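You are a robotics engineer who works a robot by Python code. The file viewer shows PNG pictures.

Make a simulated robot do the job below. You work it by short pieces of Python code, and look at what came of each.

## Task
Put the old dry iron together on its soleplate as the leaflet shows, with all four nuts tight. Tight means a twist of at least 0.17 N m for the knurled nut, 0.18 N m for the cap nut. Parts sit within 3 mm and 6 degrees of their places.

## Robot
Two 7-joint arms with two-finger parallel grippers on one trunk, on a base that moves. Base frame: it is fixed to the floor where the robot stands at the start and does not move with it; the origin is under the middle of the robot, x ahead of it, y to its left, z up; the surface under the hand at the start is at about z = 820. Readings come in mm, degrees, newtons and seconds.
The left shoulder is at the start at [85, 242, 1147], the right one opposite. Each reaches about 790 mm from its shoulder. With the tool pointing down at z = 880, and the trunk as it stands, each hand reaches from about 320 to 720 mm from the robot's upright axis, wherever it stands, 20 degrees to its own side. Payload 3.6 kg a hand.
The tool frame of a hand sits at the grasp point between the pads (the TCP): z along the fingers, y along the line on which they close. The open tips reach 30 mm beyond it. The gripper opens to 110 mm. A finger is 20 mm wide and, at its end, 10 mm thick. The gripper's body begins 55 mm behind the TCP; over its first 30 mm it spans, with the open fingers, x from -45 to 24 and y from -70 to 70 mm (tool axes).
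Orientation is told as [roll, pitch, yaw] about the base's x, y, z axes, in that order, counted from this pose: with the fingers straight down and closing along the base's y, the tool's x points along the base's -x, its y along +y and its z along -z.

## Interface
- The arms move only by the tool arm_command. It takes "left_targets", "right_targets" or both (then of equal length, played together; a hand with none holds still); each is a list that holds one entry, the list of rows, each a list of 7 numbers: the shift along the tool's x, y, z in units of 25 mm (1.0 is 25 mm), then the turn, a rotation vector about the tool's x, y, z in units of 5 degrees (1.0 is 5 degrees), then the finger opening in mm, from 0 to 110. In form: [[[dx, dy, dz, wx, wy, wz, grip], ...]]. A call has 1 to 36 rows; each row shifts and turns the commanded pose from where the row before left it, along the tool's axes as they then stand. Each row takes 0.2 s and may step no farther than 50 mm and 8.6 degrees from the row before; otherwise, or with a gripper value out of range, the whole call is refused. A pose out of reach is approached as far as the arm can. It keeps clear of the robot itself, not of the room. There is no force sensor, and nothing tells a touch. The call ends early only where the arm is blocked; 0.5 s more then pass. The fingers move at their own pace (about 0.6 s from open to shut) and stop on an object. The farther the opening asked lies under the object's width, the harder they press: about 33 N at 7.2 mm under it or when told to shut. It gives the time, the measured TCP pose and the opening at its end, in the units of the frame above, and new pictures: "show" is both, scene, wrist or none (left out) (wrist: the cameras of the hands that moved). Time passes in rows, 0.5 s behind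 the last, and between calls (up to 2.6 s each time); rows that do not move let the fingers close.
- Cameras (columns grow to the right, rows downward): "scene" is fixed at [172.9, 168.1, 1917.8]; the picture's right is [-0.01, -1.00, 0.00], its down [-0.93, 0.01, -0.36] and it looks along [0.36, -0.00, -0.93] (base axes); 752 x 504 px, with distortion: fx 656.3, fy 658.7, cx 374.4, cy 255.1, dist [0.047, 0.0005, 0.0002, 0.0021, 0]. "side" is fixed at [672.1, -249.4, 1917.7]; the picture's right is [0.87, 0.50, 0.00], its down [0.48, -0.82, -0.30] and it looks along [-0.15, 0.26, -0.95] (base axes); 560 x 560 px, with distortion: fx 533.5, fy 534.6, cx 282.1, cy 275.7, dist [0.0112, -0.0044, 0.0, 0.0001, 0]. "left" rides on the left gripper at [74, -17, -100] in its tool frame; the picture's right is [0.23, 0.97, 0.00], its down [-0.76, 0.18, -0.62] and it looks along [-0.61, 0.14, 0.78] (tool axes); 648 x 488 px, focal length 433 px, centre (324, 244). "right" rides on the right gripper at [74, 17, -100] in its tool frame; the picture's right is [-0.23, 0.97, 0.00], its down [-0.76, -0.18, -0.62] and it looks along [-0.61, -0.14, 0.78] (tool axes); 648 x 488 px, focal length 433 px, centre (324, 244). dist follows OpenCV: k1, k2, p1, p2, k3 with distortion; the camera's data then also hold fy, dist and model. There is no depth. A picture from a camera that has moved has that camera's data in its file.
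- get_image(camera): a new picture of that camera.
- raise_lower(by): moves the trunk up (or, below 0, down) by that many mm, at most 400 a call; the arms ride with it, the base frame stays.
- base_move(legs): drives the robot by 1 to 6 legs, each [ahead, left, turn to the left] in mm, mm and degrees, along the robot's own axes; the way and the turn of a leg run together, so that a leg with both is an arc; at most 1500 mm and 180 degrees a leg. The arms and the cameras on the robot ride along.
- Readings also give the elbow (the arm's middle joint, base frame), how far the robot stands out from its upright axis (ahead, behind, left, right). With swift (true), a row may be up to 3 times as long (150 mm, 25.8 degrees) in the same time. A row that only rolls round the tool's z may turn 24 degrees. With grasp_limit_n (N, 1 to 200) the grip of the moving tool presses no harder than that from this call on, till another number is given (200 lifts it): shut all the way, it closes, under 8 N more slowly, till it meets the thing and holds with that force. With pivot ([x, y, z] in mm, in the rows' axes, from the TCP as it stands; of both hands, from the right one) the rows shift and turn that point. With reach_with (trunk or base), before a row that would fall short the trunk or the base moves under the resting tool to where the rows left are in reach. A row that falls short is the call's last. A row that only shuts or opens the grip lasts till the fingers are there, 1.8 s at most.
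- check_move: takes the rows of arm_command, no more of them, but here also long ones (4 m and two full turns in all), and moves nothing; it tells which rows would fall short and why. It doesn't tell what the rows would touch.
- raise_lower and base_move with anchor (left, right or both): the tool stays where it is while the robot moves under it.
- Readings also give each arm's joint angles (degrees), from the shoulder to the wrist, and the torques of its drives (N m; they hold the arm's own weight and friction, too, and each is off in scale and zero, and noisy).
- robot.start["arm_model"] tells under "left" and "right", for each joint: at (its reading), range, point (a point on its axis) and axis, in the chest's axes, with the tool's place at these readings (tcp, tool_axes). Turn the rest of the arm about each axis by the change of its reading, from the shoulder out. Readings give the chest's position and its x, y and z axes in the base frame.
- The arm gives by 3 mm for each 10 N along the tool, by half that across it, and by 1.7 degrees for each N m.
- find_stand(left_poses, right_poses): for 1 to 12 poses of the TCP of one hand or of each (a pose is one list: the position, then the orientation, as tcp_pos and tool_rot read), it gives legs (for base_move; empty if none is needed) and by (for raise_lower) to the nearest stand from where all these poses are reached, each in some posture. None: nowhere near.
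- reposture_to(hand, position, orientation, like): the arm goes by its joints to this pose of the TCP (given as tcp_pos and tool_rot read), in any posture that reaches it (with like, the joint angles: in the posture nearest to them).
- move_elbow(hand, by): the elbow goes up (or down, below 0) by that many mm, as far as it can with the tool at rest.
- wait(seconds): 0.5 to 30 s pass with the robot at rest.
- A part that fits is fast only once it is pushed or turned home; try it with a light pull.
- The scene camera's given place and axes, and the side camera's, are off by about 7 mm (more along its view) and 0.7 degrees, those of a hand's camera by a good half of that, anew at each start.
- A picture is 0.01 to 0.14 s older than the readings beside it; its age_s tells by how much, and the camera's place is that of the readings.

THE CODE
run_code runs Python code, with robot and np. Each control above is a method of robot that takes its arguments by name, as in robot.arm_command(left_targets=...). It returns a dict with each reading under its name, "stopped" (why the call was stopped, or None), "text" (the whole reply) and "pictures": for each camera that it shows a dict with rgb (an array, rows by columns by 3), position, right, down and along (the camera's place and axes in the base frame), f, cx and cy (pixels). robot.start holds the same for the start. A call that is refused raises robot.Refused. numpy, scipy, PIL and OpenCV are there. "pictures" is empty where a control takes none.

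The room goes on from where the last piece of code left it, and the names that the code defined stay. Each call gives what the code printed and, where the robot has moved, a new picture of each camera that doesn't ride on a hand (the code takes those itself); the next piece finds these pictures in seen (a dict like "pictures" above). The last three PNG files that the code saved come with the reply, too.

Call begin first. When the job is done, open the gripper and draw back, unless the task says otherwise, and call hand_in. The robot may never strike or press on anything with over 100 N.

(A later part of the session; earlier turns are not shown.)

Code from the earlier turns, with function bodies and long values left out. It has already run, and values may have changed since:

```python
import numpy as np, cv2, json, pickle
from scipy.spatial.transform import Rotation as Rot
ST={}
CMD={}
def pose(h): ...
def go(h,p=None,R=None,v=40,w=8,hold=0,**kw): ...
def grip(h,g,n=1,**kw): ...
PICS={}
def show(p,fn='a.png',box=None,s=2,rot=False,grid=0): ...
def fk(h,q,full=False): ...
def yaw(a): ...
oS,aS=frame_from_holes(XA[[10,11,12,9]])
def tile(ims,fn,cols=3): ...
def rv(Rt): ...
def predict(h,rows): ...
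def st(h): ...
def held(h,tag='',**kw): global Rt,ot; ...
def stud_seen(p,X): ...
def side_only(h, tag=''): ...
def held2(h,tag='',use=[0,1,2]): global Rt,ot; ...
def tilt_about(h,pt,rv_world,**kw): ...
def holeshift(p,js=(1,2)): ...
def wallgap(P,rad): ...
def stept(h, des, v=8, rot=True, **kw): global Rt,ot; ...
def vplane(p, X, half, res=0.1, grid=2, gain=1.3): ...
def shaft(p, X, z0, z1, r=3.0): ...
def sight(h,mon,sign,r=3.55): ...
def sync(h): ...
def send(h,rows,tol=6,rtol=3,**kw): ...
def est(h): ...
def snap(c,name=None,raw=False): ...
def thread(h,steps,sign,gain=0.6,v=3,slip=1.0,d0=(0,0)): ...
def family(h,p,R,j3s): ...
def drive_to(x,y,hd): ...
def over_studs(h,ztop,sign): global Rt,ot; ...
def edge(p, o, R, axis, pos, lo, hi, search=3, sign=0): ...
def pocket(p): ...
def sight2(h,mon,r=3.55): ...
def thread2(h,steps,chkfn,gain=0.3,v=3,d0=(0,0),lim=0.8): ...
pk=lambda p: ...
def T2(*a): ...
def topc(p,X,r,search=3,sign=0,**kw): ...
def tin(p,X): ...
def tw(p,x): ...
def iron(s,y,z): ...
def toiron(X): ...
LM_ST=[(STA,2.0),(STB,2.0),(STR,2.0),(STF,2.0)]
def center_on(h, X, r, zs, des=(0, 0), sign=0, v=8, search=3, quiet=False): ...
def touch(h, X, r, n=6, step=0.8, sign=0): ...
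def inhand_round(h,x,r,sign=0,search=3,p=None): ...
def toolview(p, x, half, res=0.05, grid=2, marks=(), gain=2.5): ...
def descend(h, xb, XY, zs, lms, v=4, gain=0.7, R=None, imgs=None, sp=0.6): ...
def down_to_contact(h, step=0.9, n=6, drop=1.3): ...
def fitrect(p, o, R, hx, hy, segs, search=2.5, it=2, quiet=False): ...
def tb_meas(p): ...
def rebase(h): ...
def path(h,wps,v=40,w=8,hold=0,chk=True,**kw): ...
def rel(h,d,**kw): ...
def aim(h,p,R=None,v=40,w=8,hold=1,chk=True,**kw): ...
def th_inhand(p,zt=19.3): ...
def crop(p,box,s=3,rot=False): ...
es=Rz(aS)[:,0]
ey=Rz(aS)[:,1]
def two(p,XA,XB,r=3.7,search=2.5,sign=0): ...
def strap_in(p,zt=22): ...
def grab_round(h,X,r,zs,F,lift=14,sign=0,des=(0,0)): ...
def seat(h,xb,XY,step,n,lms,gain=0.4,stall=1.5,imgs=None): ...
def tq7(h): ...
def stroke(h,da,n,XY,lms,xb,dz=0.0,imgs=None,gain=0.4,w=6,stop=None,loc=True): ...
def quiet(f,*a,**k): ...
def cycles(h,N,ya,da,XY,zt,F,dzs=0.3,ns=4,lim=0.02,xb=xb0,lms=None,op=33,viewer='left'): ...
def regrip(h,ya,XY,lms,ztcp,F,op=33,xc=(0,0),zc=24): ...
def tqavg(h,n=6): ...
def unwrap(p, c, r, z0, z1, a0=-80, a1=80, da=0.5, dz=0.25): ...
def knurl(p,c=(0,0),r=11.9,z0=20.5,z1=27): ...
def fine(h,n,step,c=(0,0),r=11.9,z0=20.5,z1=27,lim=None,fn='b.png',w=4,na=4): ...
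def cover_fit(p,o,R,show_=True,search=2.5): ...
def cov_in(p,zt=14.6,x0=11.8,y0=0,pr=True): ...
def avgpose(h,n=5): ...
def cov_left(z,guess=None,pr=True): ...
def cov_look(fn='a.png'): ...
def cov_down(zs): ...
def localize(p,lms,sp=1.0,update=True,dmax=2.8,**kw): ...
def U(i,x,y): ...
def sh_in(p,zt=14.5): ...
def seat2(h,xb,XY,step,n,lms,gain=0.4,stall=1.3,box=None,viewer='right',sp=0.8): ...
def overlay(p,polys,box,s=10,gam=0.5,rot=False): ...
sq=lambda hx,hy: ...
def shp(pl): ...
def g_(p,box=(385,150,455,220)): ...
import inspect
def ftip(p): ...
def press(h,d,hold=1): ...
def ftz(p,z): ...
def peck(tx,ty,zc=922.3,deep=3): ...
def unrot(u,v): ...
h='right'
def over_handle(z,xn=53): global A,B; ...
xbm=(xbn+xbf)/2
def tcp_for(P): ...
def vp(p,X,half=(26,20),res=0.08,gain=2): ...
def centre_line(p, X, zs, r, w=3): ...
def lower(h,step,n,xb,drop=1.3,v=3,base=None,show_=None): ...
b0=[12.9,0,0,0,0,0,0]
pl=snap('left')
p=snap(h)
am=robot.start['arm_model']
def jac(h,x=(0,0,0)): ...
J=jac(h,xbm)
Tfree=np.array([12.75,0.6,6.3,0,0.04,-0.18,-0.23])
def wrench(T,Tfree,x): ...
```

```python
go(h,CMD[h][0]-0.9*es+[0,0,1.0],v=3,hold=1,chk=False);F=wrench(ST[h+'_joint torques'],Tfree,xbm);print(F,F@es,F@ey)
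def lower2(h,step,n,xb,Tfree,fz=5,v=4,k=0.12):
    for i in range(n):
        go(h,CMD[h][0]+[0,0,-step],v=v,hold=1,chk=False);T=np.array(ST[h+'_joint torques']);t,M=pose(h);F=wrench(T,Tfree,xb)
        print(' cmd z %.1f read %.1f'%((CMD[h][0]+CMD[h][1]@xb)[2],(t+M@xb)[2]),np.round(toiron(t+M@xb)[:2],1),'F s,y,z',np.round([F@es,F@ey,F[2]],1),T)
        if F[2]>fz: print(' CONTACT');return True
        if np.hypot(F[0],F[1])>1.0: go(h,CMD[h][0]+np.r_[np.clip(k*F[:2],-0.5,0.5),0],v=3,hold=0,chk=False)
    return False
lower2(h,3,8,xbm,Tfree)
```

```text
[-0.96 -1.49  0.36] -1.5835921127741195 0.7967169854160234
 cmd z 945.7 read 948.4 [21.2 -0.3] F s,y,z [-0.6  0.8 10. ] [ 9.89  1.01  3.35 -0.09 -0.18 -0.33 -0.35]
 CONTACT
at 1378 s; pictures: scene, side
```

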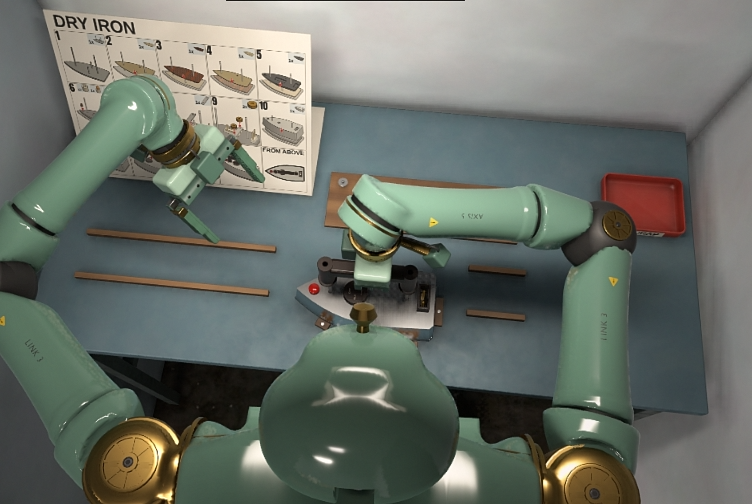

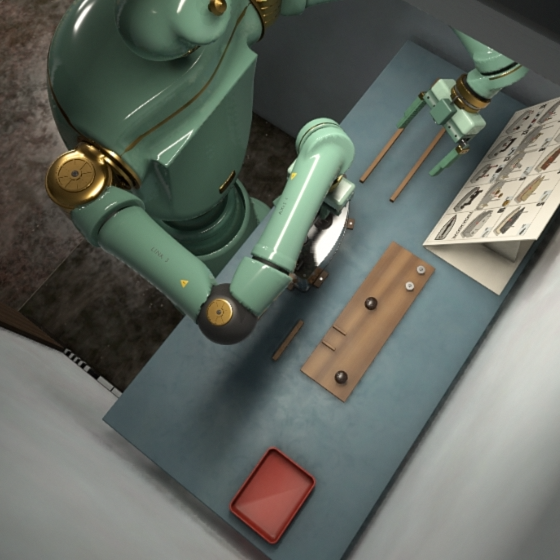

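```python
go(h,CMD[h][0]+[0,0,6.0],v=3,hold=1,chk=False)
C0=CMD[h][0].copy()
def feel(C):
    go(h,C,v=3,hold=1,chk=False);T=np.array(ST[h+'_joint torques']);t,M=pose(h)
    Fw=np.linalg.lstsq(jac(h,xbm)[[0,1,5]][:,4:].T,-(T-Tfree)[4:],rcond=None)[0]
    F=np.r_[Fw[:2],0]
    print(np.round([(C-C0)@es,(C-C0)@ey],1),'read',np.round(toiron(t+M@xbm),1),'Fs %.1f Fy %.1f Mz %.2f'%(F@es,F@ey,Fw[2]),T)
for d in ((0,0),(-0.6,0),(-1.2,0),(-1.8,0),(-0.9,0),(-0.9,0.6),(-0.9,1.2),(-0.9,1.8),(-0.9,0.6)):
    feel(C0+d[0]*es+d[1]*ey)
pl=snap('left')
for s_ in (-42,84):
    X=iron(s_,0,950)
    print(s_,'stud',centre_line(pl,X,np.arange(930,940,1.),3,1.5)[:2],'post',centre_line(pl,X,np.arange(958,968,1.),11.7,2.5)[:2])
```

```text
[0. 0.] read [ 22.2  -1.5 951.5] Fs 0.2 Fy -0.1 Mz 0.02 [13.69  0.02  6.28  0.14  0.08 -0.12 -0.21]
[-0.6  0. ] read [ 20.5  -1.7 951.5] Fs 0.1 Fy -0.3 Mz 0.01 [12.78  0.12  6.25 -0.19  0.11 -0.12 -0.22]
[-1.2  0. ] read [ 20.6  -0.9 951.6] Fs 0.7 Fy -0.0 Mz -0.04 [12.89  0.49  6.58  0.6   0.09 -0.07 -0.27]
[-1.8  0. ] read [ 20.5  -0.9 951.6] Fs 0.3 Fy -0.1 Mz 0.05 [13.81  0.5   6.17  0.21  0.07 -0.09 -0.18]
[-0.9  0. ] read [ 20.5  -0.9 951.6] Fs 0.4 Fy 0.1 Mz -0.06 [12.78 -0.05  6.53  0.02  0.06 -0.14 -0.29]
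[-0.9  0.6] read [ 20.5  -0.9 951.5] Fs -0.4 Fy -0.6 Mz 0.06 [12.34  0.3   6.14 -0.1   0.15 -0.15 -0.18]
[-0.9  1.2] read [ 20.1   1.3 951. ] Fs 0.5 Fy -0.0 Mz 0.06 [12.67  0.4   6.23  0.2   0.06 -0.05 -0.17]
[-0.9  1.8] read [ 20.4   0.2 950.9] Fs 0.6 Fy -0.1 Mz 0.01 [12.94  0.25  5.9  -0.09  0.1  -0.04 -0.22]
[-0.9  0.6] read [ 21.3   1.6 951.1] Fs 0.4 Fy 0.3 Mz -0.01 [13.42  0.11  6.21  0.15 -0.02 -0.16 -0.24]
-42 stud (np.float64(0.4), np.float64(2.95)) post (np.float64(-0.32), np.float64(11.68))
84 stud (np.float64(0.52), np.float64(2.97)) post (np.float64(-0.27), np.float64(11.83))
at 1383 s; pictures: scene, side
```

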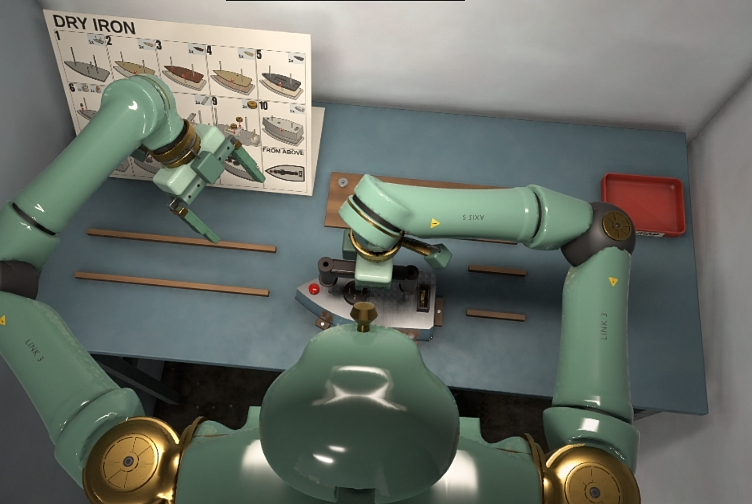

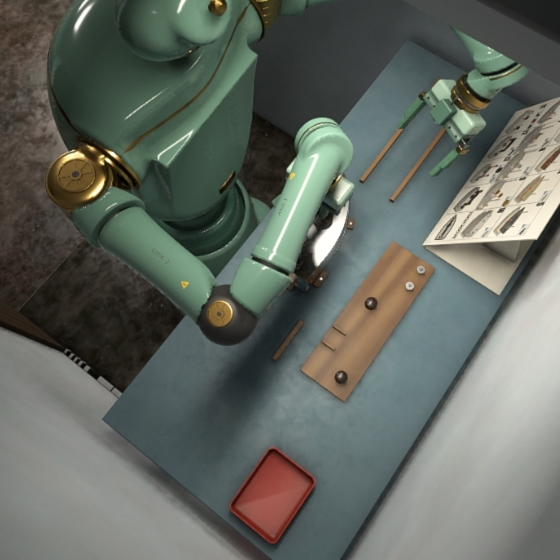

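```python
feel(C0-0.7*es+0.0*ey)
def posts(z):
    pl=snap('left');o=[]
    for s_ in (-42,84):
        X=iron(s_,0,z);o.append(centre_line(pl,X,np.arange(z+8,z+18,1.),11.7,2.5)[0]-centre_line(pl,X,np.arange(z-19,z-10,1.),3,1.5)[0])
    print('post-stud',np.round(o,2));return pl
posts(951)
c=lower2(h,1.5,6,xbm,Tfree,fz=4)
if not c: posts(942)
```

```text
[-0.7  0. ] read [ 20.   -0.5 952.3] Fs 0.4 Fy -0.1 Mz 0.05 [13.59 -0.13  6.23 -0.2   0.07 -0.07 -0.18]
post-stud [0.3  0.11]
 cmd z 950.2 read 949.0 [20.6 -1. ] F s,y,z [-0.4 -0.4  0.6] [12.35  1.08  6.24  0.23  0.16 -0.23 -0.16]
 cmd z 948.7 read 948.5 [20.2 -0.1] F s,y,z [-0.6 -0.6  0. ] [12.3  -0.03  6.51  0.52  0.12 -0.2  -0.12]
 cmd z 947.2 read 947.5 [20.4 -0.8] F s,y,z [-0.1 -0.4  0.4] [13.18 -0.04  5.93  0.14  0.11 -0.13 -0.25]
 cmd z 945.7 read 946.4 [20.7 -0.3] F s,y,z [-0.3 -0.3  0.1] [12.8   0.28  6.28  0.55  0.05 -0.2  -0.23]
 cmd z 944.2 read 943.8 [20.6 -0.4] F s,y,z [-0.   0.1  1.9] [13.03 -0.42  5.44 -0.28 -0.01 -0.16 -0.17]
 cmd z 942.7 read 943.7 [19.4 -0.9] F s,y,z [ 0.2 -0.1  0.7] [12.8   0.29  5.92 -0.29  0.09 -0.12 -0.24]
post-stud [0.81 0.63]
at 1387 s; pictures: scene, side
```

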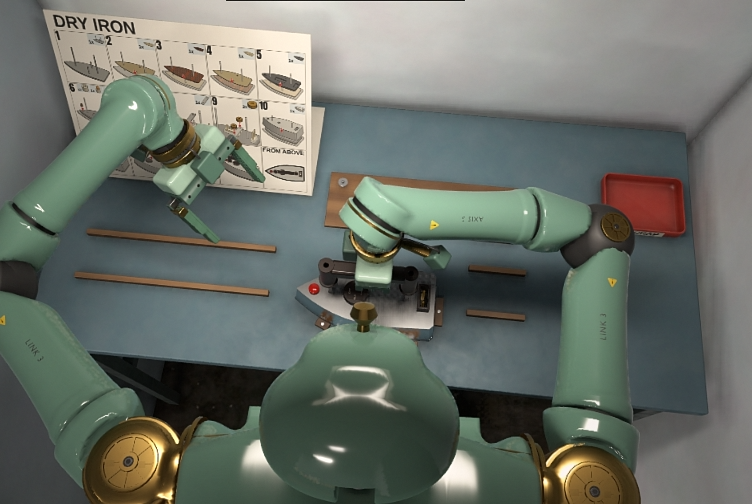

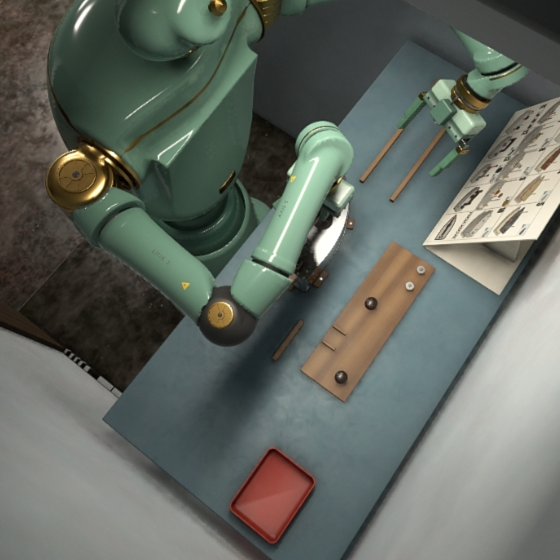

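```python
go(h,CMD[h][0]+0.3*ey+0.15*es,v=3,hold=0,chk=False)
c=lower2(h,3,17,xbm,Tfree,fz=5,v=5)
pl=snap('left');show(pl,'a.png',box=(220,100,420,300),s=5,rot=True)
```

```text
cmd z 939.7 read 939.4 [20.4 -0.1] F s,y,z [0.4 0.  0.6] [12.55  1.07  6.06  0.24  0.06 -0.12 -0.21]
 cmd z 936.7 read 936.3 [22.1  0.2] F s,y,z [ 0.1 -0.5 -1.1] [12.63  0.95  6.74  0.7   0.15 -0.12 -0.18]
 cmd z 933.7 read 932.5 [20.1  0.7] F s,y,z [ 0.1 -0.3 -0.1] [12.68  0.42  6.3   0.67  0.06 -0.12 -0.31]
 cmd z 930.7 read 931.1 [20.2  0. ] F s,y,z [ 0.2 -0.4  0. ] [12.94 -0.13  6.12  0.17  0.1  -0.06 -0.35]
 cmd z 927.7 read 927.7 [21.7 -0.6] F s,y,z [-0.2 -0.4  0.9] [13.    0.48  5.81  0.5   0.14 -0.16 -0.17]
 cmd z 924.7 read 924.8 [19.8 -2.7] F s,y,z [-0.3 -0.3  0.5] [12.46  0.6   6.2   0.29  0.09 -0.19 -0.27]
 cmd z 921.7 read 921.3 [20.7  0.4] F s,y,z [ 0.  -0.2  0.7] [12.38  0.82  6.09  0.37  0.09 -0.15 -0.25]
 cmd z 918.7 read 918.2 [21.2 -0.4] F s,y,z [ 0.1 -0.4 -0.5] [13.13  0.22  6.28  0.7   0.09 -0.11 -0.3 ]
 cmd z 915.7 read 915.2 [20.  -0.4] F s,y,z [ 0.1 -0.2  0.1] [12.86  0.81  6.17  0.49  0.09 -0.15 -0.22]
 cmd z 912.7 read 912.1 [21.2  0.4] F s,y,z [0.1 0.1 0.8] [13.07  0.79  5.83  0.51  0.   -0.18 -0.24]
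 cmd z 909.7 read 908.1 [20.1  0.9] F s,y,z [-0.4 -0.3 -0.1] [12.81  0.61  6.31  1.03  0.05 -0.23 -0.19]
 cmd z 906.7 read 904.9 [21.4 -0.3] F s,y,z [ 0.1  0.  -0. ] [12.68  0.72  6.24  1.09 -0.04 -0.15 -0.21]
 cmd z 903.7 read 904.1 [19.7 -0.6] F s,y,z [ 0.2  0.  -1.1] [12.44  0.25  6.8   0.48 -0.03 -0.12 -0.18]
 cmd z 900.7 read 900.7 [21.9  0.6] F s,y,z [-0.2 -0.5 -0.8] [12.73  0.72  6.56  0.81  0.12 -0.17 -0.23]
 cmd z 897.7 read 897.0 [20.8 -0.2] F s,y,z [-0.3 -0.4  0.9] [12.35  1.16  6.01  0.95  0.1  -0.2  -0.25]
 cmd z 894.7 read 894.0 [21.   0.2] F s,y,z [ 0.  -0.4 -0.4] [12.57 -0.51  6.32  0.93  0.   -0.08 -0.33]
 cmd z 891.7 read 890.9 [20.   0.4] F s,y,z [ 0.  -0.1  0.9] [11.94  0.54  6.13  0.63  0.   -0.14 -0.13]
at 1397 s; pictures: scene, side, a.png
```

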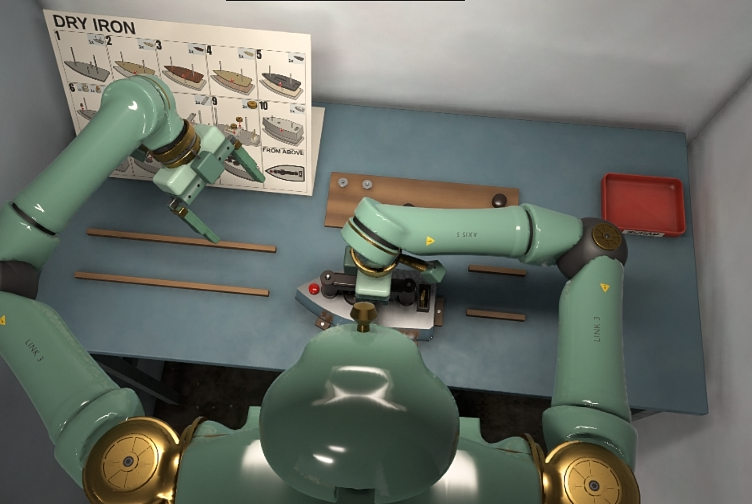

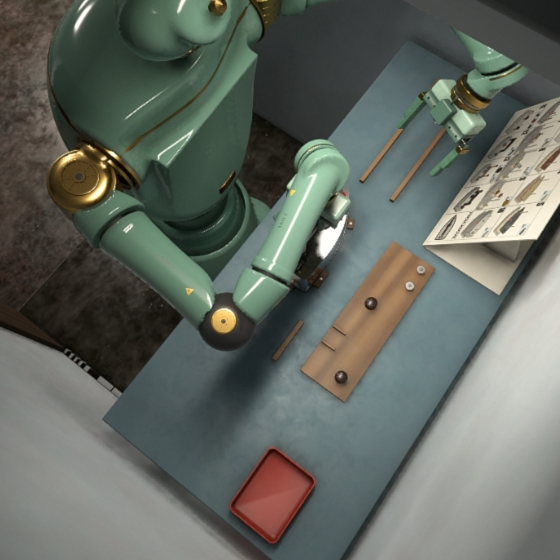

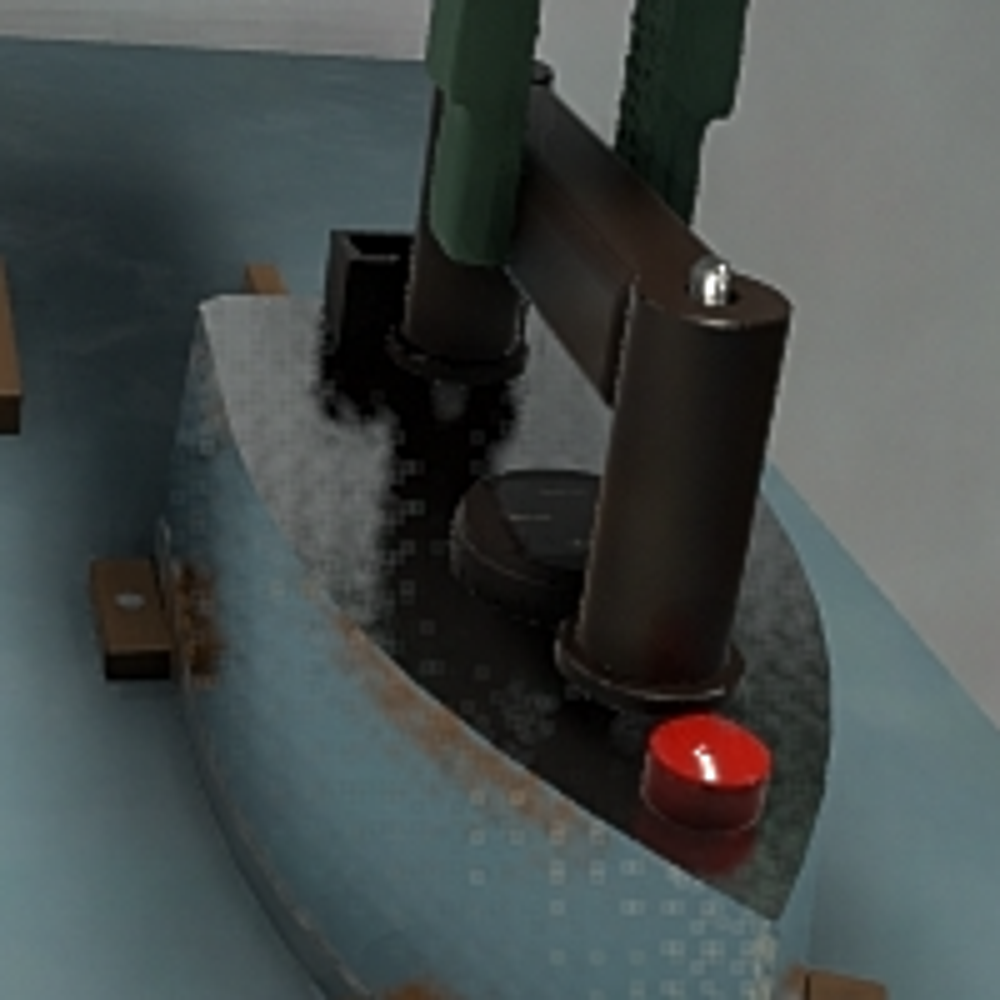

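```python
c=lower2(h,1.0,12,xbm,Tfree,fz=4,v=3)
pl=snap('left');p=snap(h)
tile([crop(pl,(220,100,420,300),4,rot=True),crop(p,(220,0,420,200),4)],'a.png',2)
```

```text
cmd z 890.7 read 890.8 [21.  -0.1] F s,y,z [ 0.  -0.2 -0.8] [12.78  0.65  6.51  0.72  0.05 -0.15 -0.21]
 cmd z 889.7 read 888.8 [20.8  0.8] F s,y,z [-0.4 -0.5  0.9] [12.13 -0.1   6.    1.05  0.03 -0.16 -0.26]
 cmd z 888.7 read 888.3 [19.6 -0.7] F s,y,z [-0.4 -0.5 -1. ] [12.58  0.49  6.65  1.37  0.05 -0.19 -0.26]
 cmd z 887.7 read 886.1 [20.8  0.1] F s,y,z [-0.4 -0.4 -0.6] [12.74  0.    6.37  1.62 -0.01 -0.18 -0.18]
 cmd z 886.7 read 885.7 [20.2 -0.1] F s,y,z [ 0.3 -0.5 -0.6] [12.46 -0.44  6.39  0.88  0.03 -0.03 -0.25]
 cmd z 885.7 read 884.2 [19.6  1. ] F s,y,z [-0.7 -1.1 -2.1] [12.4  -0.03  7.05  1.93  0.15 -0.18 -0.15]
 cmd z 884.7 read 886.0 [20.   0.2] F s,y,z [-0.2 -0.8  2.6] [11.82 -0.12  5.34  0.85  0.16 -0.08 -0.2 ]
 cmd z 883.7 read 886.0 [20.  0.] F s,y,z [0.6 0.2 4. ] [11.94  0.36  4.69  0.53 -0.08 -0.03 -0.33]
 CONTACT
at 1402 s; pictures: scene, side, a.png
```

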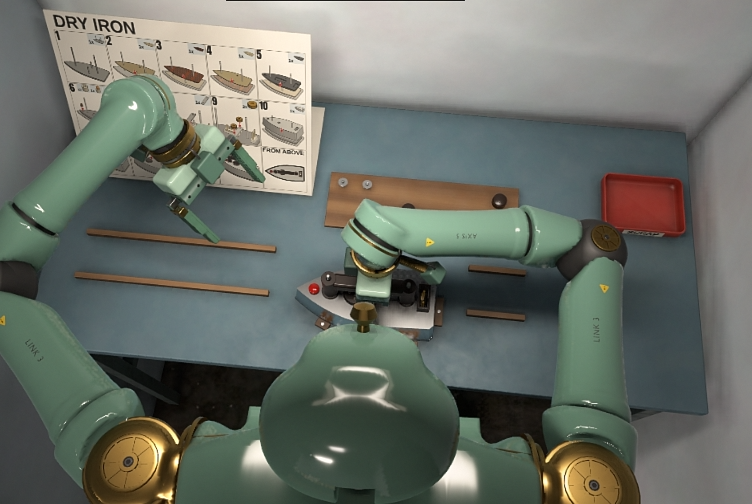

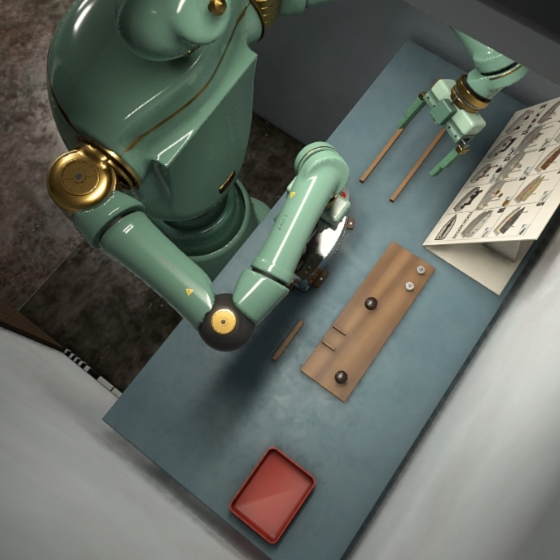

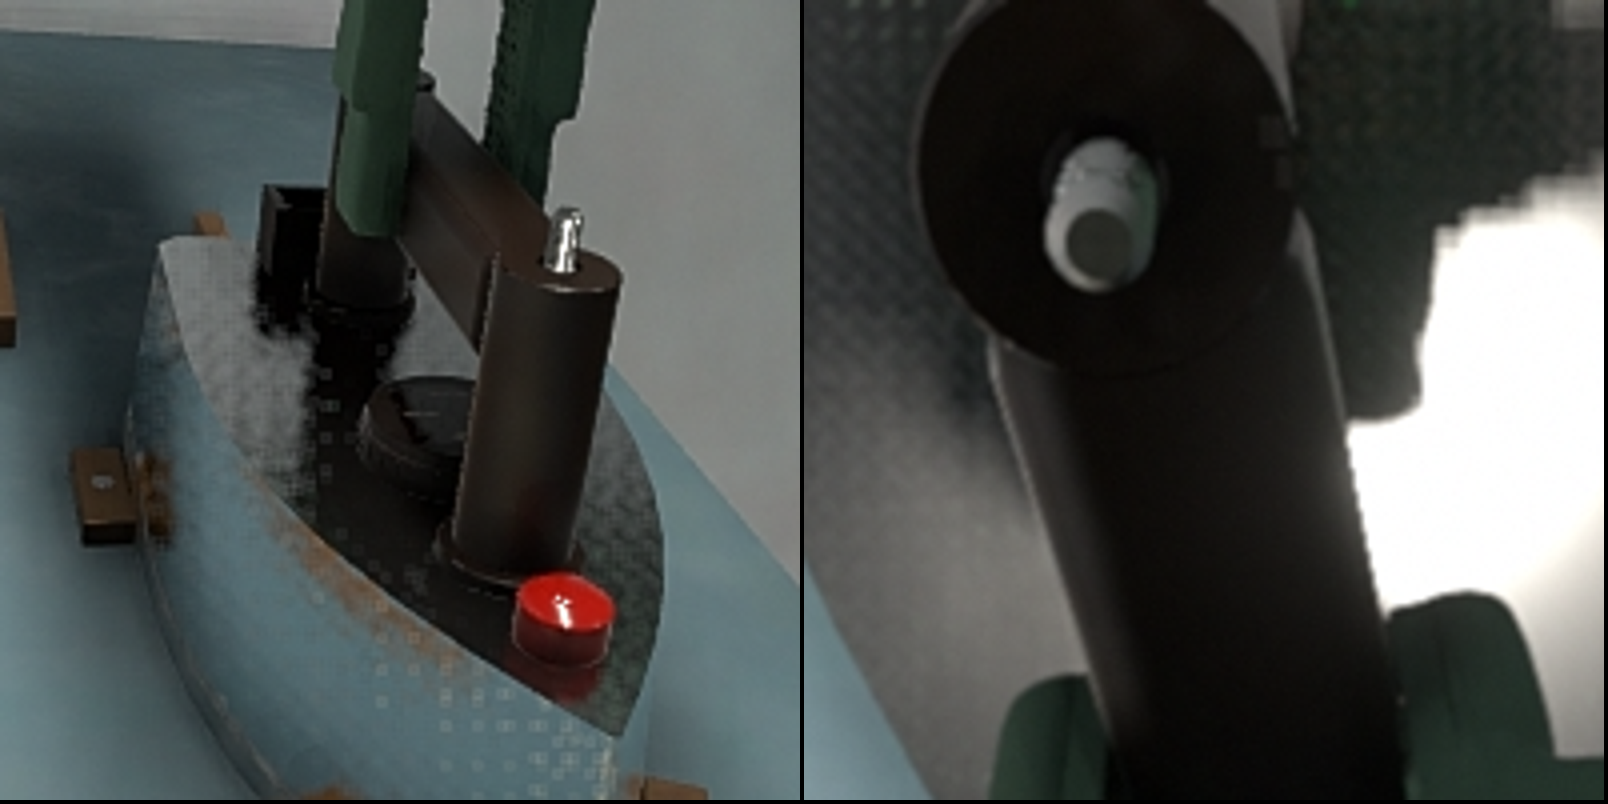

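```python
go(h,CMD[h][0]+[0,0,0.7],v=3,hold=0,chk=False)
grip(h,40,2);rebase(h)
rel(h,[0,0,30],v=8,hold=0,chk=False)
go(h,CMD[h][0]+[0,0,40]-25*es,v=15,hold=1,chk=False);st(h)
p=snap(h,'ha5');q,n=localize(p,LM_ST[2:],sp=1.0,search=2.5)
for s_ in (-42,84):
    Y=topc(q,iron(s_,0,949),11.6,search=2);print(Y,toiron(Y[0]))
show(p,'a.png');pl=snap('left','ha6');show(pl,'b.png',box=(220,100,420,300),s=5,rot=True)
```

```text
right t 1405.3 pos [503.5, 123.0, 1024.7] rot [0.1, -0.3, 83.8] open 40.7 cmd [ 502.07  124.08 1027.49] J [99, 18, -75, 115, -133, 130, 143] elbowgap 226
 localize: nothing seen
 localize: nothing seen
(array([498.94,  96.68, 949.  ]), np.float64(11.82), np.float64(0.65)) [-43.12  -0.11 949.  ]
(array([512.67, 221.13, 949.  ]), np.float64(11.85), np.float64(0.58)) [ 82.08  -0.3  949.  ]
at 1405 s; pictures: scene, side, a.png, b.png
```

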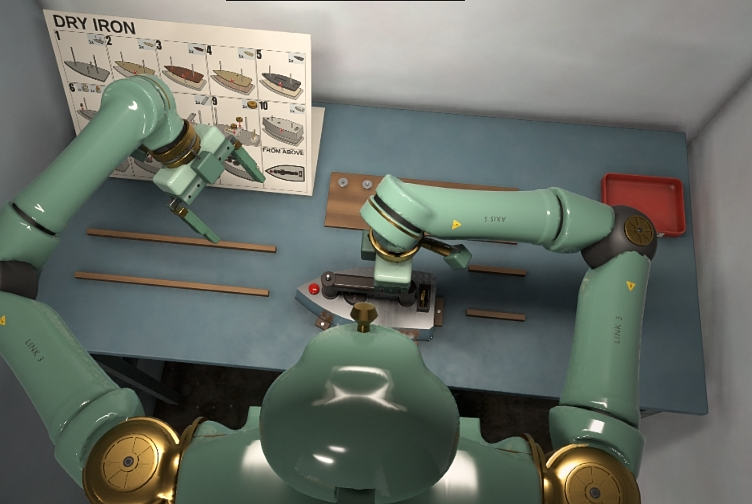

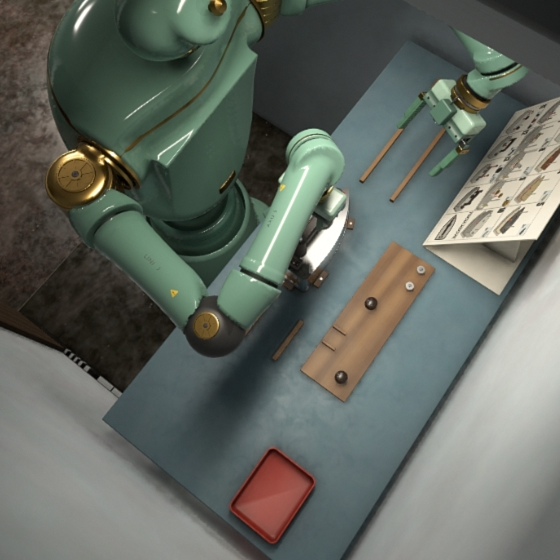

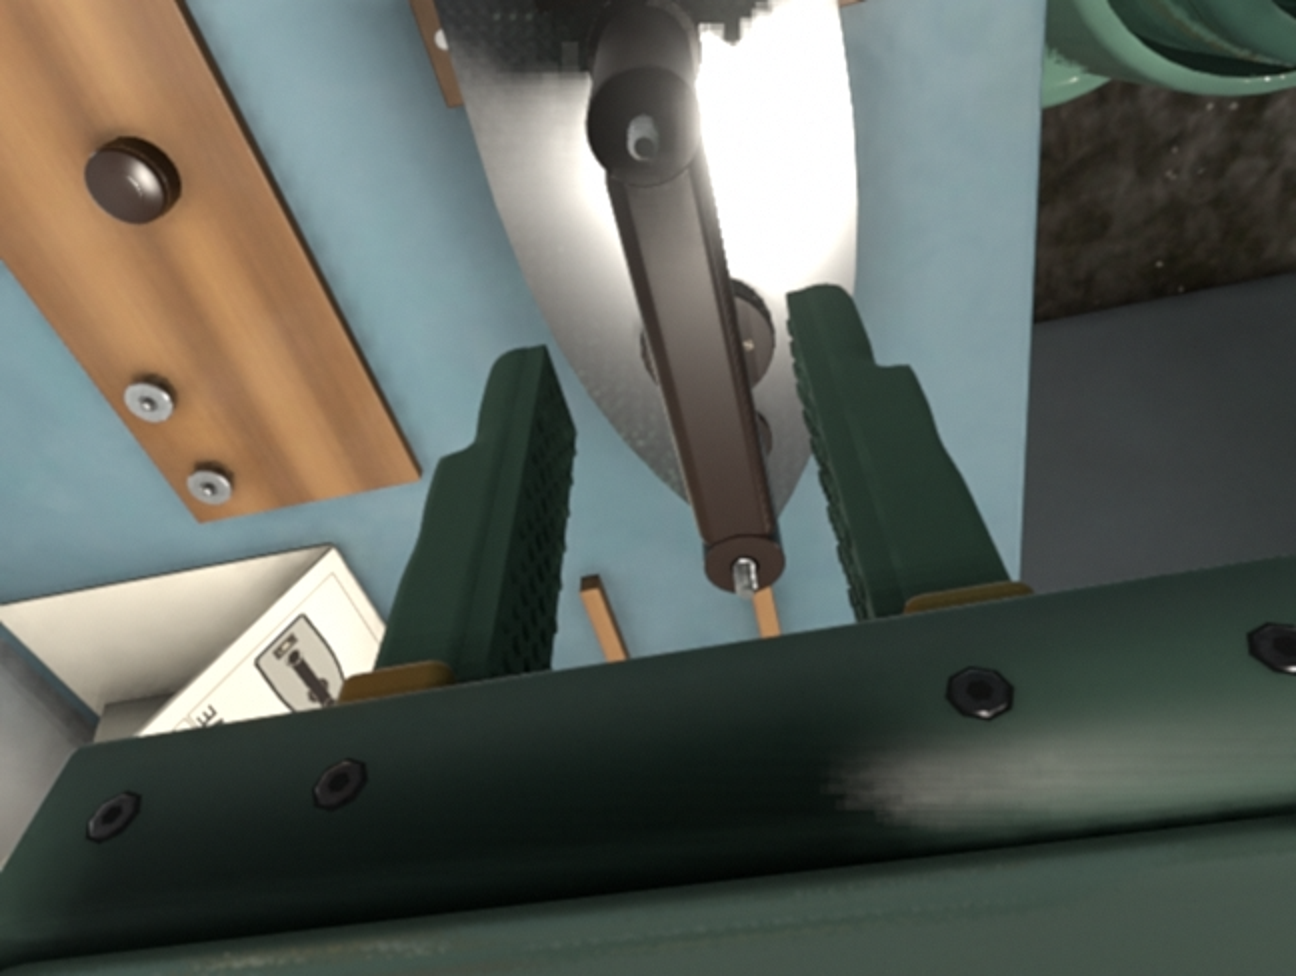

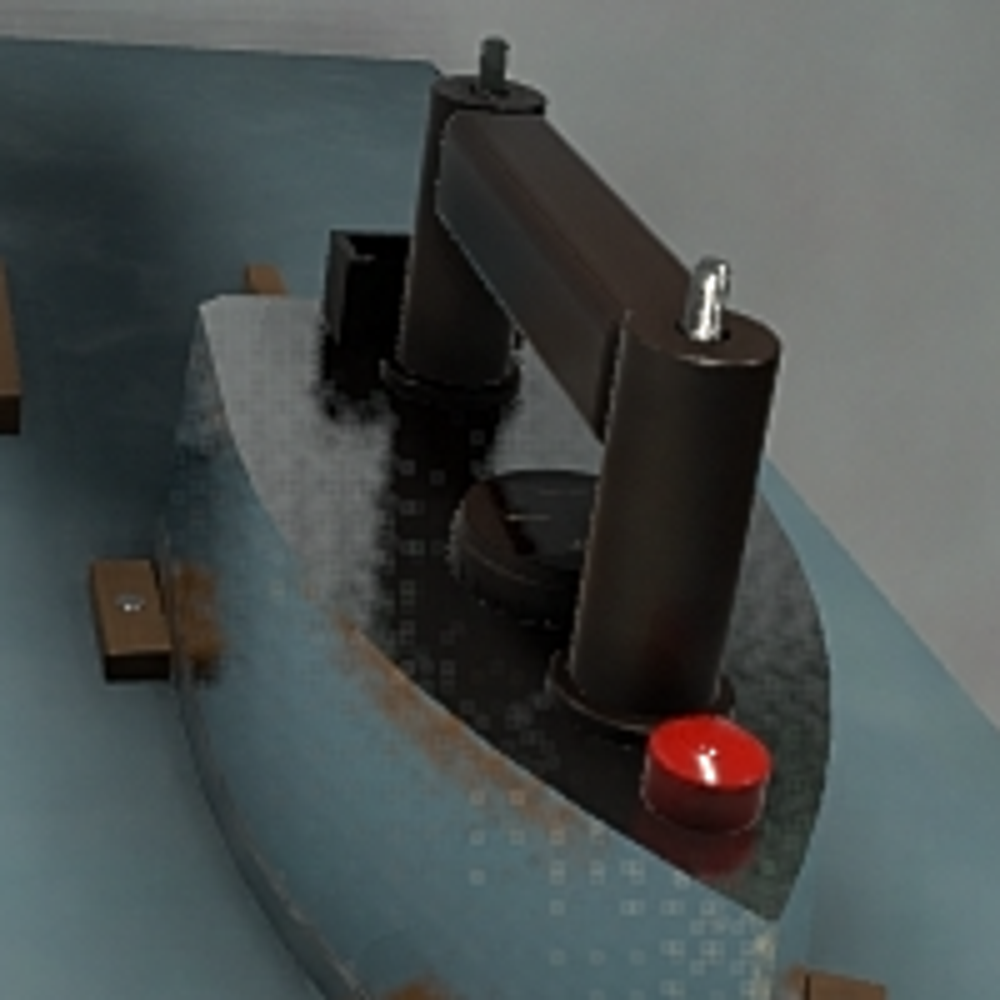

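```python
pl=PICS['ha6']
tile([vplane(pl,np.array(X),(16,18),0.06,2,gain=1.5)[0] for X in ([737.3,206.5,836],[732,161.7,836],[679,86,836])],'a.png',3)
w1=np.array([737.3,206.5,838.5]);w2=np.array([731.9,161.7,838.5])
grip(h,30,1)
aim(h,[640,150,1030],yaw(aS),v=30,w=6)
aim(h,[w2[0],w2[1],930],yaw(aS),v=30,w=6);st(h)
p=snap(h,'w0');print(topc(p,w2,9,search=3),topc(p,w1,9,search=3));show(p,'b.png')
```

```text
right t 1409.1 pos [733.1, 160.9, 928.6] rot [-0.2, 0.4, 83.9] open 30.5 cmd [730.76 161.73 931.48] J [96, -9, -86, 36, -132, 109, 103] elbowgap 347
(array([733.39, 159.61, 838.5 ]), np.float64(8.91), np.float64(0.83)) (array([738.26, 204.21, 838.5 ]), np.float64(8.88), np.float64(0.81))
at 1409 s; pictures: scene, side, a.png, b.png
```

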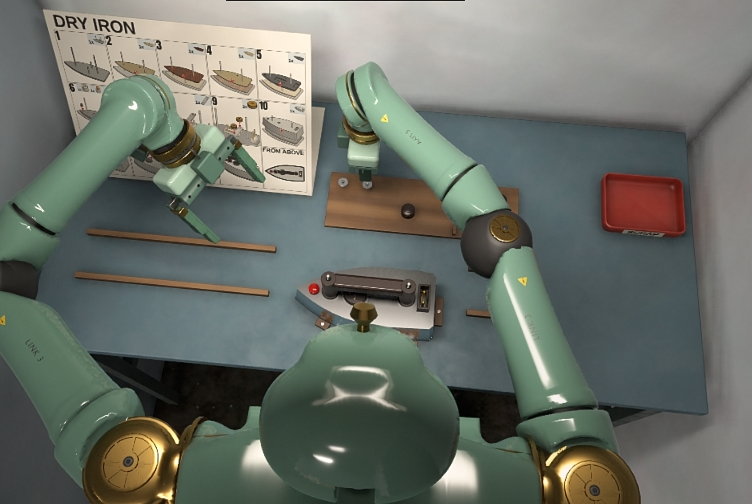

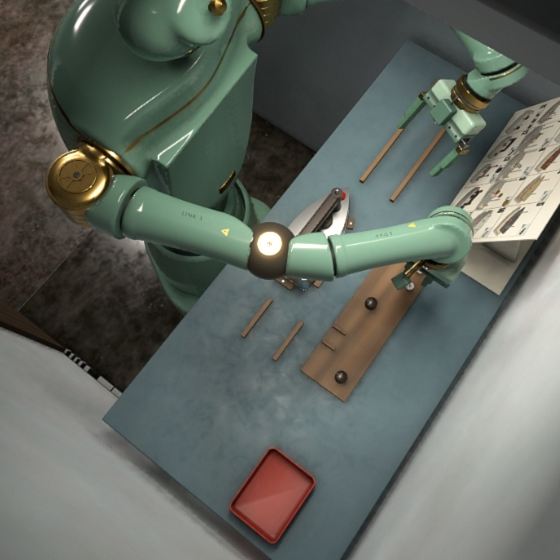

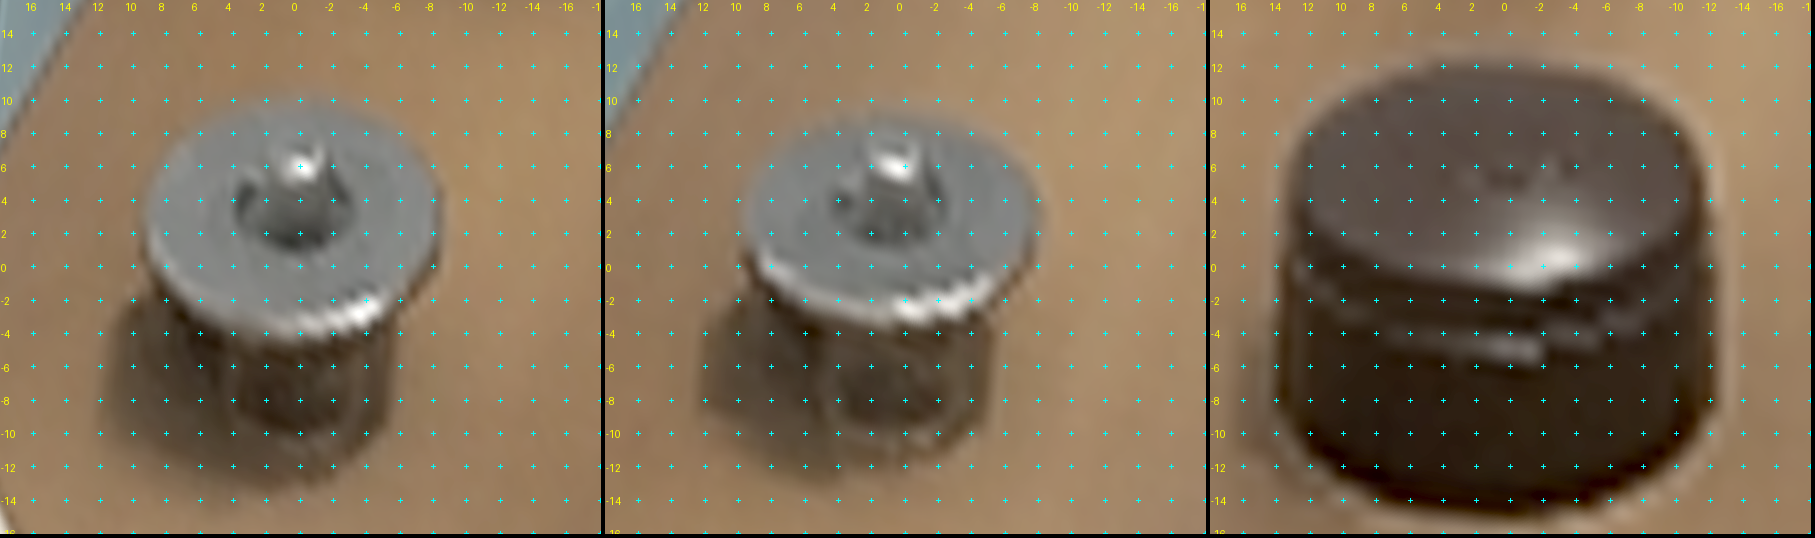

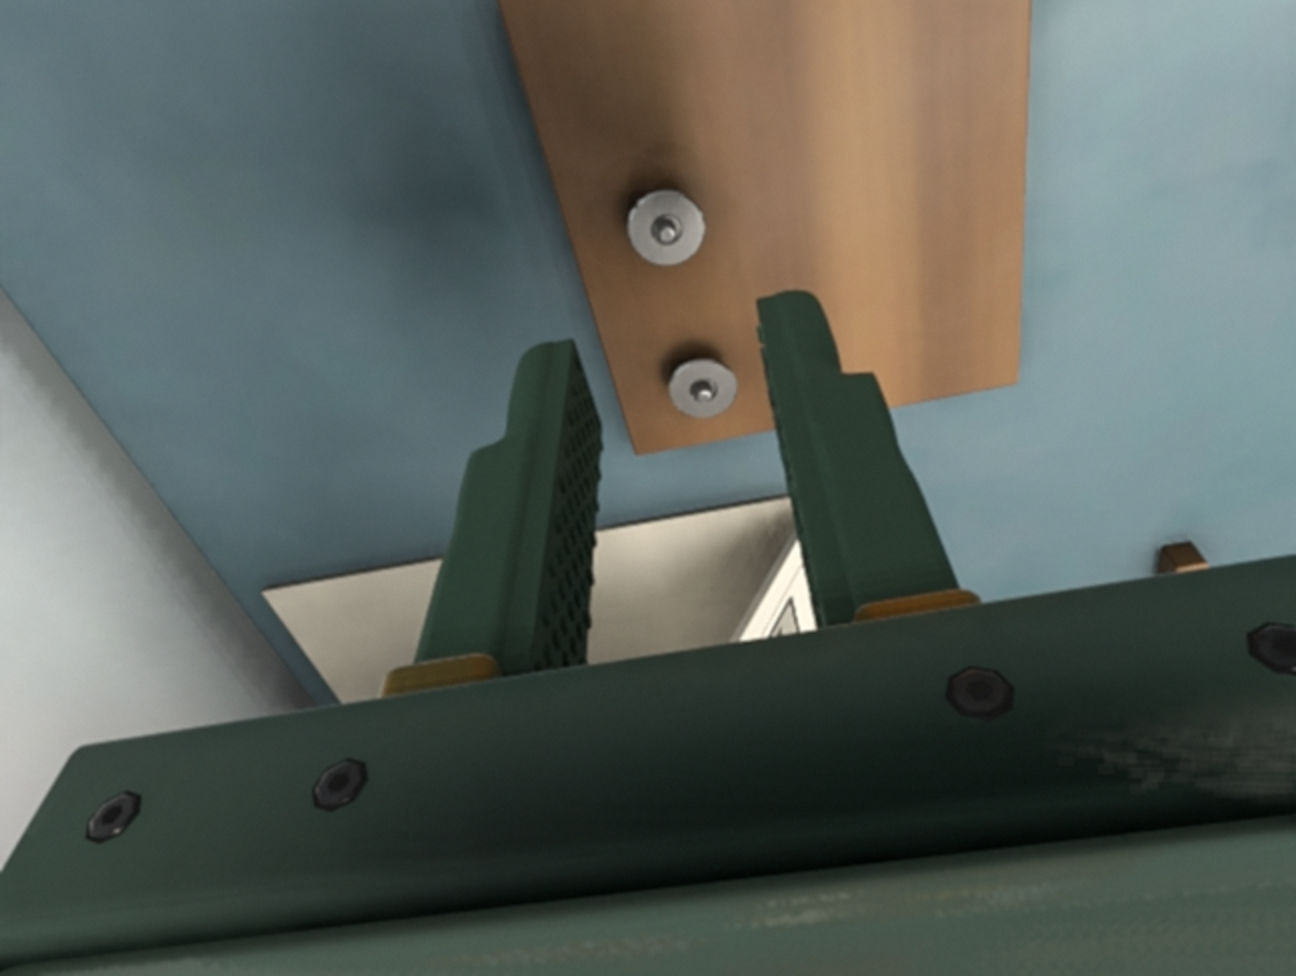

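```python
X,p=center_on(h,np.array([733.39,159.61,838.5]),9,[60,40,31],v=10)
print(topc(p,np.array([738.26,204.21,838.5]),9,search=3),X)
st(h);pl=snap('left')
tile([crop(p,(240,90,440,290),4),vplane(pl,np.array([732,161.7,840]),(25,30),0.065,2,gain=1.5)[0]],'a.png',2)
```

```text
top [733.53 159.52 838.5 ] 8.98 0.98 in tool [ 0.16 -0.67 59.68]
 top [733.23 159.   838.5 ] 8.99 1.0 in tool [ 0.51 -0.11 40.4 ]
 top [733.   160.06 838.5 ] 9.04 0.98 in tool [-1.13  0.44 31.25]
(array([737.83, 204.59, 838.5 ]), np.float64(9.11), np.float64(0.77)) [733.   160.06 838.5 ]
right t 1411.5 pos [733.4, 158.9, 870.3] rot [-0.2, 0.4, 83.9] open 30.5 cmd [731.87 159.73 872.06] J [90, -11, -86, 31, -132, 102, 104] elbowgap 355
at 1412 s; pictures: scene, side, a.png
```

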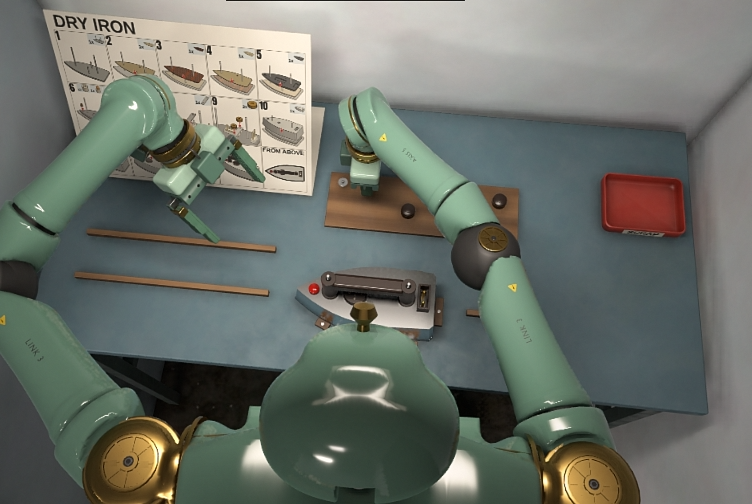

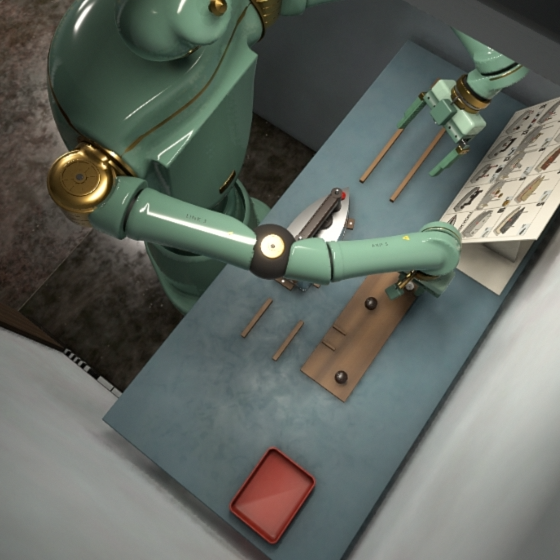

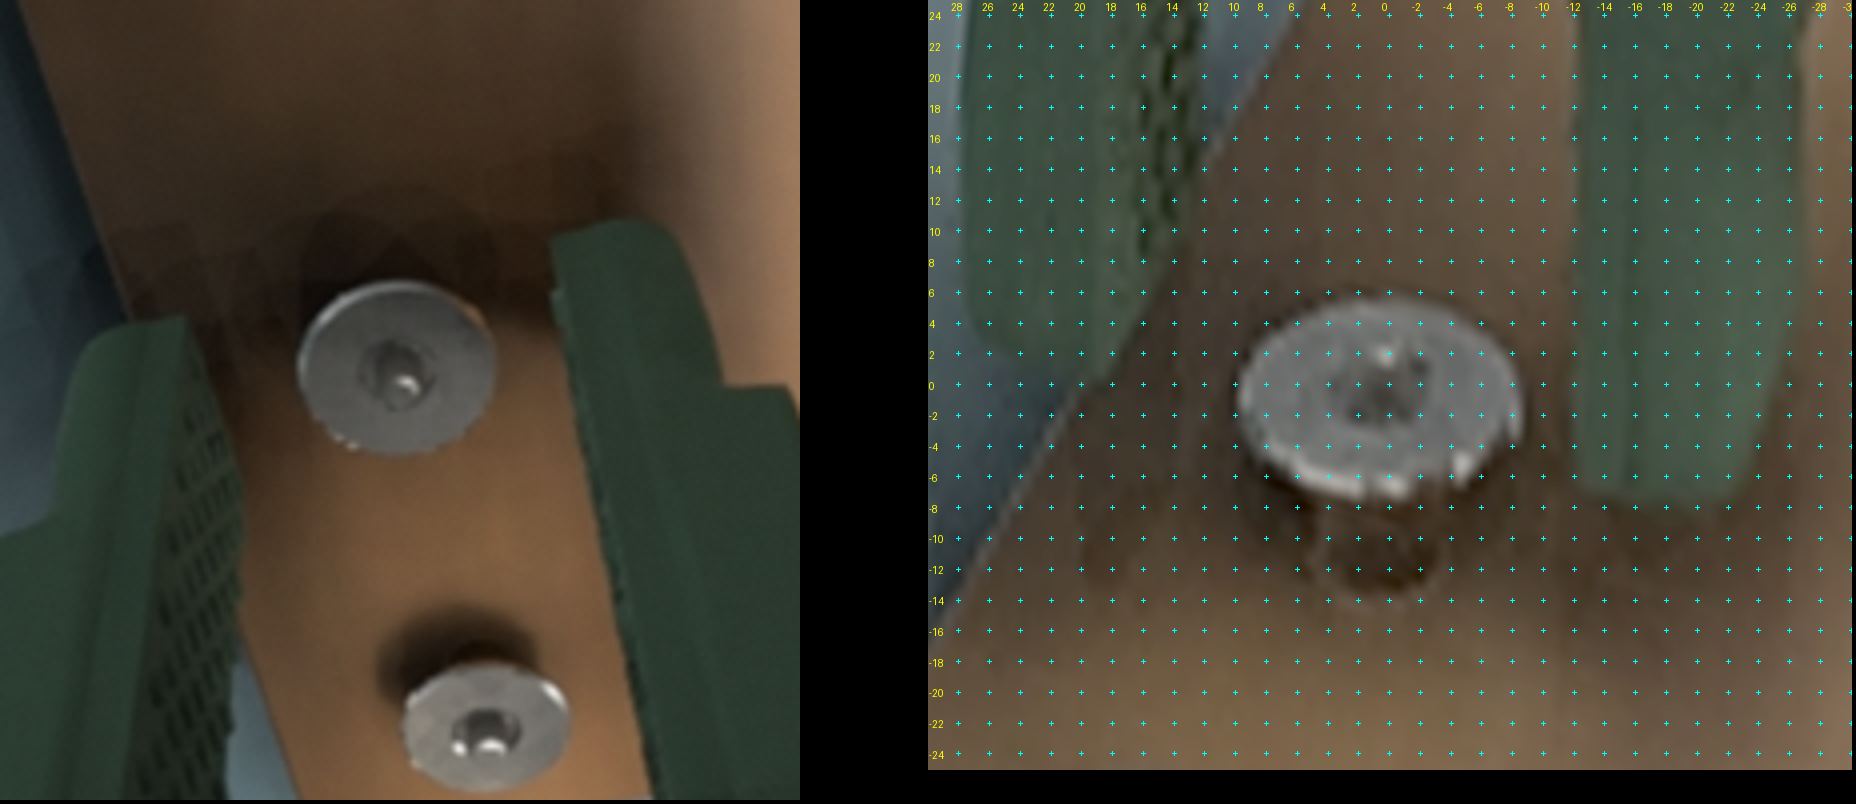

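```python
X,p0,p1=grab_round(h,X,9,[25.3],12,lift=10)
x0=tin(p0,X);a0=inhand_round(h,x0,9,p=p0,search=2);a1=inhand_round(h,x0,9,p=p1,search=2);print(x0,a0,a1,inhand_round(h,a1[0],3.5,p=p1,search=1.2))
pl=snap('left')
tile([crop(p0,(270,120,410,260),4),crop(p1,(270,120,410,260),4),vplane(pl,np.array([732,161.7,845]),(22,26),0.078,2,gain=1.5)[0]],'a.png',3)
```

```text
top [733.57 159.43 838.5 ] 9.1 0.94 in tool [ 0.49 -0.81 25.34]
[ 0.04  0.64 25.04]
right t 1415.0 pos [731.8, 160.7, 863.7] rot [0.1, 0.4, 83.7] open 17.2 cmd [732.1  160.46 866.11] J [90, -13, -86, 28, -132, 101, 103] elbowgap 360
right t 1415.7 pos [733.3, 160.8, 874.5] rot [0.1, 0.4, 83.8] open 17.2 cmd [732.1  160.46 876.11] J [91, -12, -86, 30, -132, 102, 103] elbowgap 358
[ 0.04  0.64 25.04] (array([ 0.75,  0.01, 25.04]), np.float64(9.02), np.float64(0.71)) (array([ 0.65, -0.04, 25.04]), np.float64(9.05), np.float64(0.58)) (array([ 0.49, -0.15, 25.04]), np.float64(3.47), np.float64(0.54))
at 1416 s; pictures: scene, side, a.png
```

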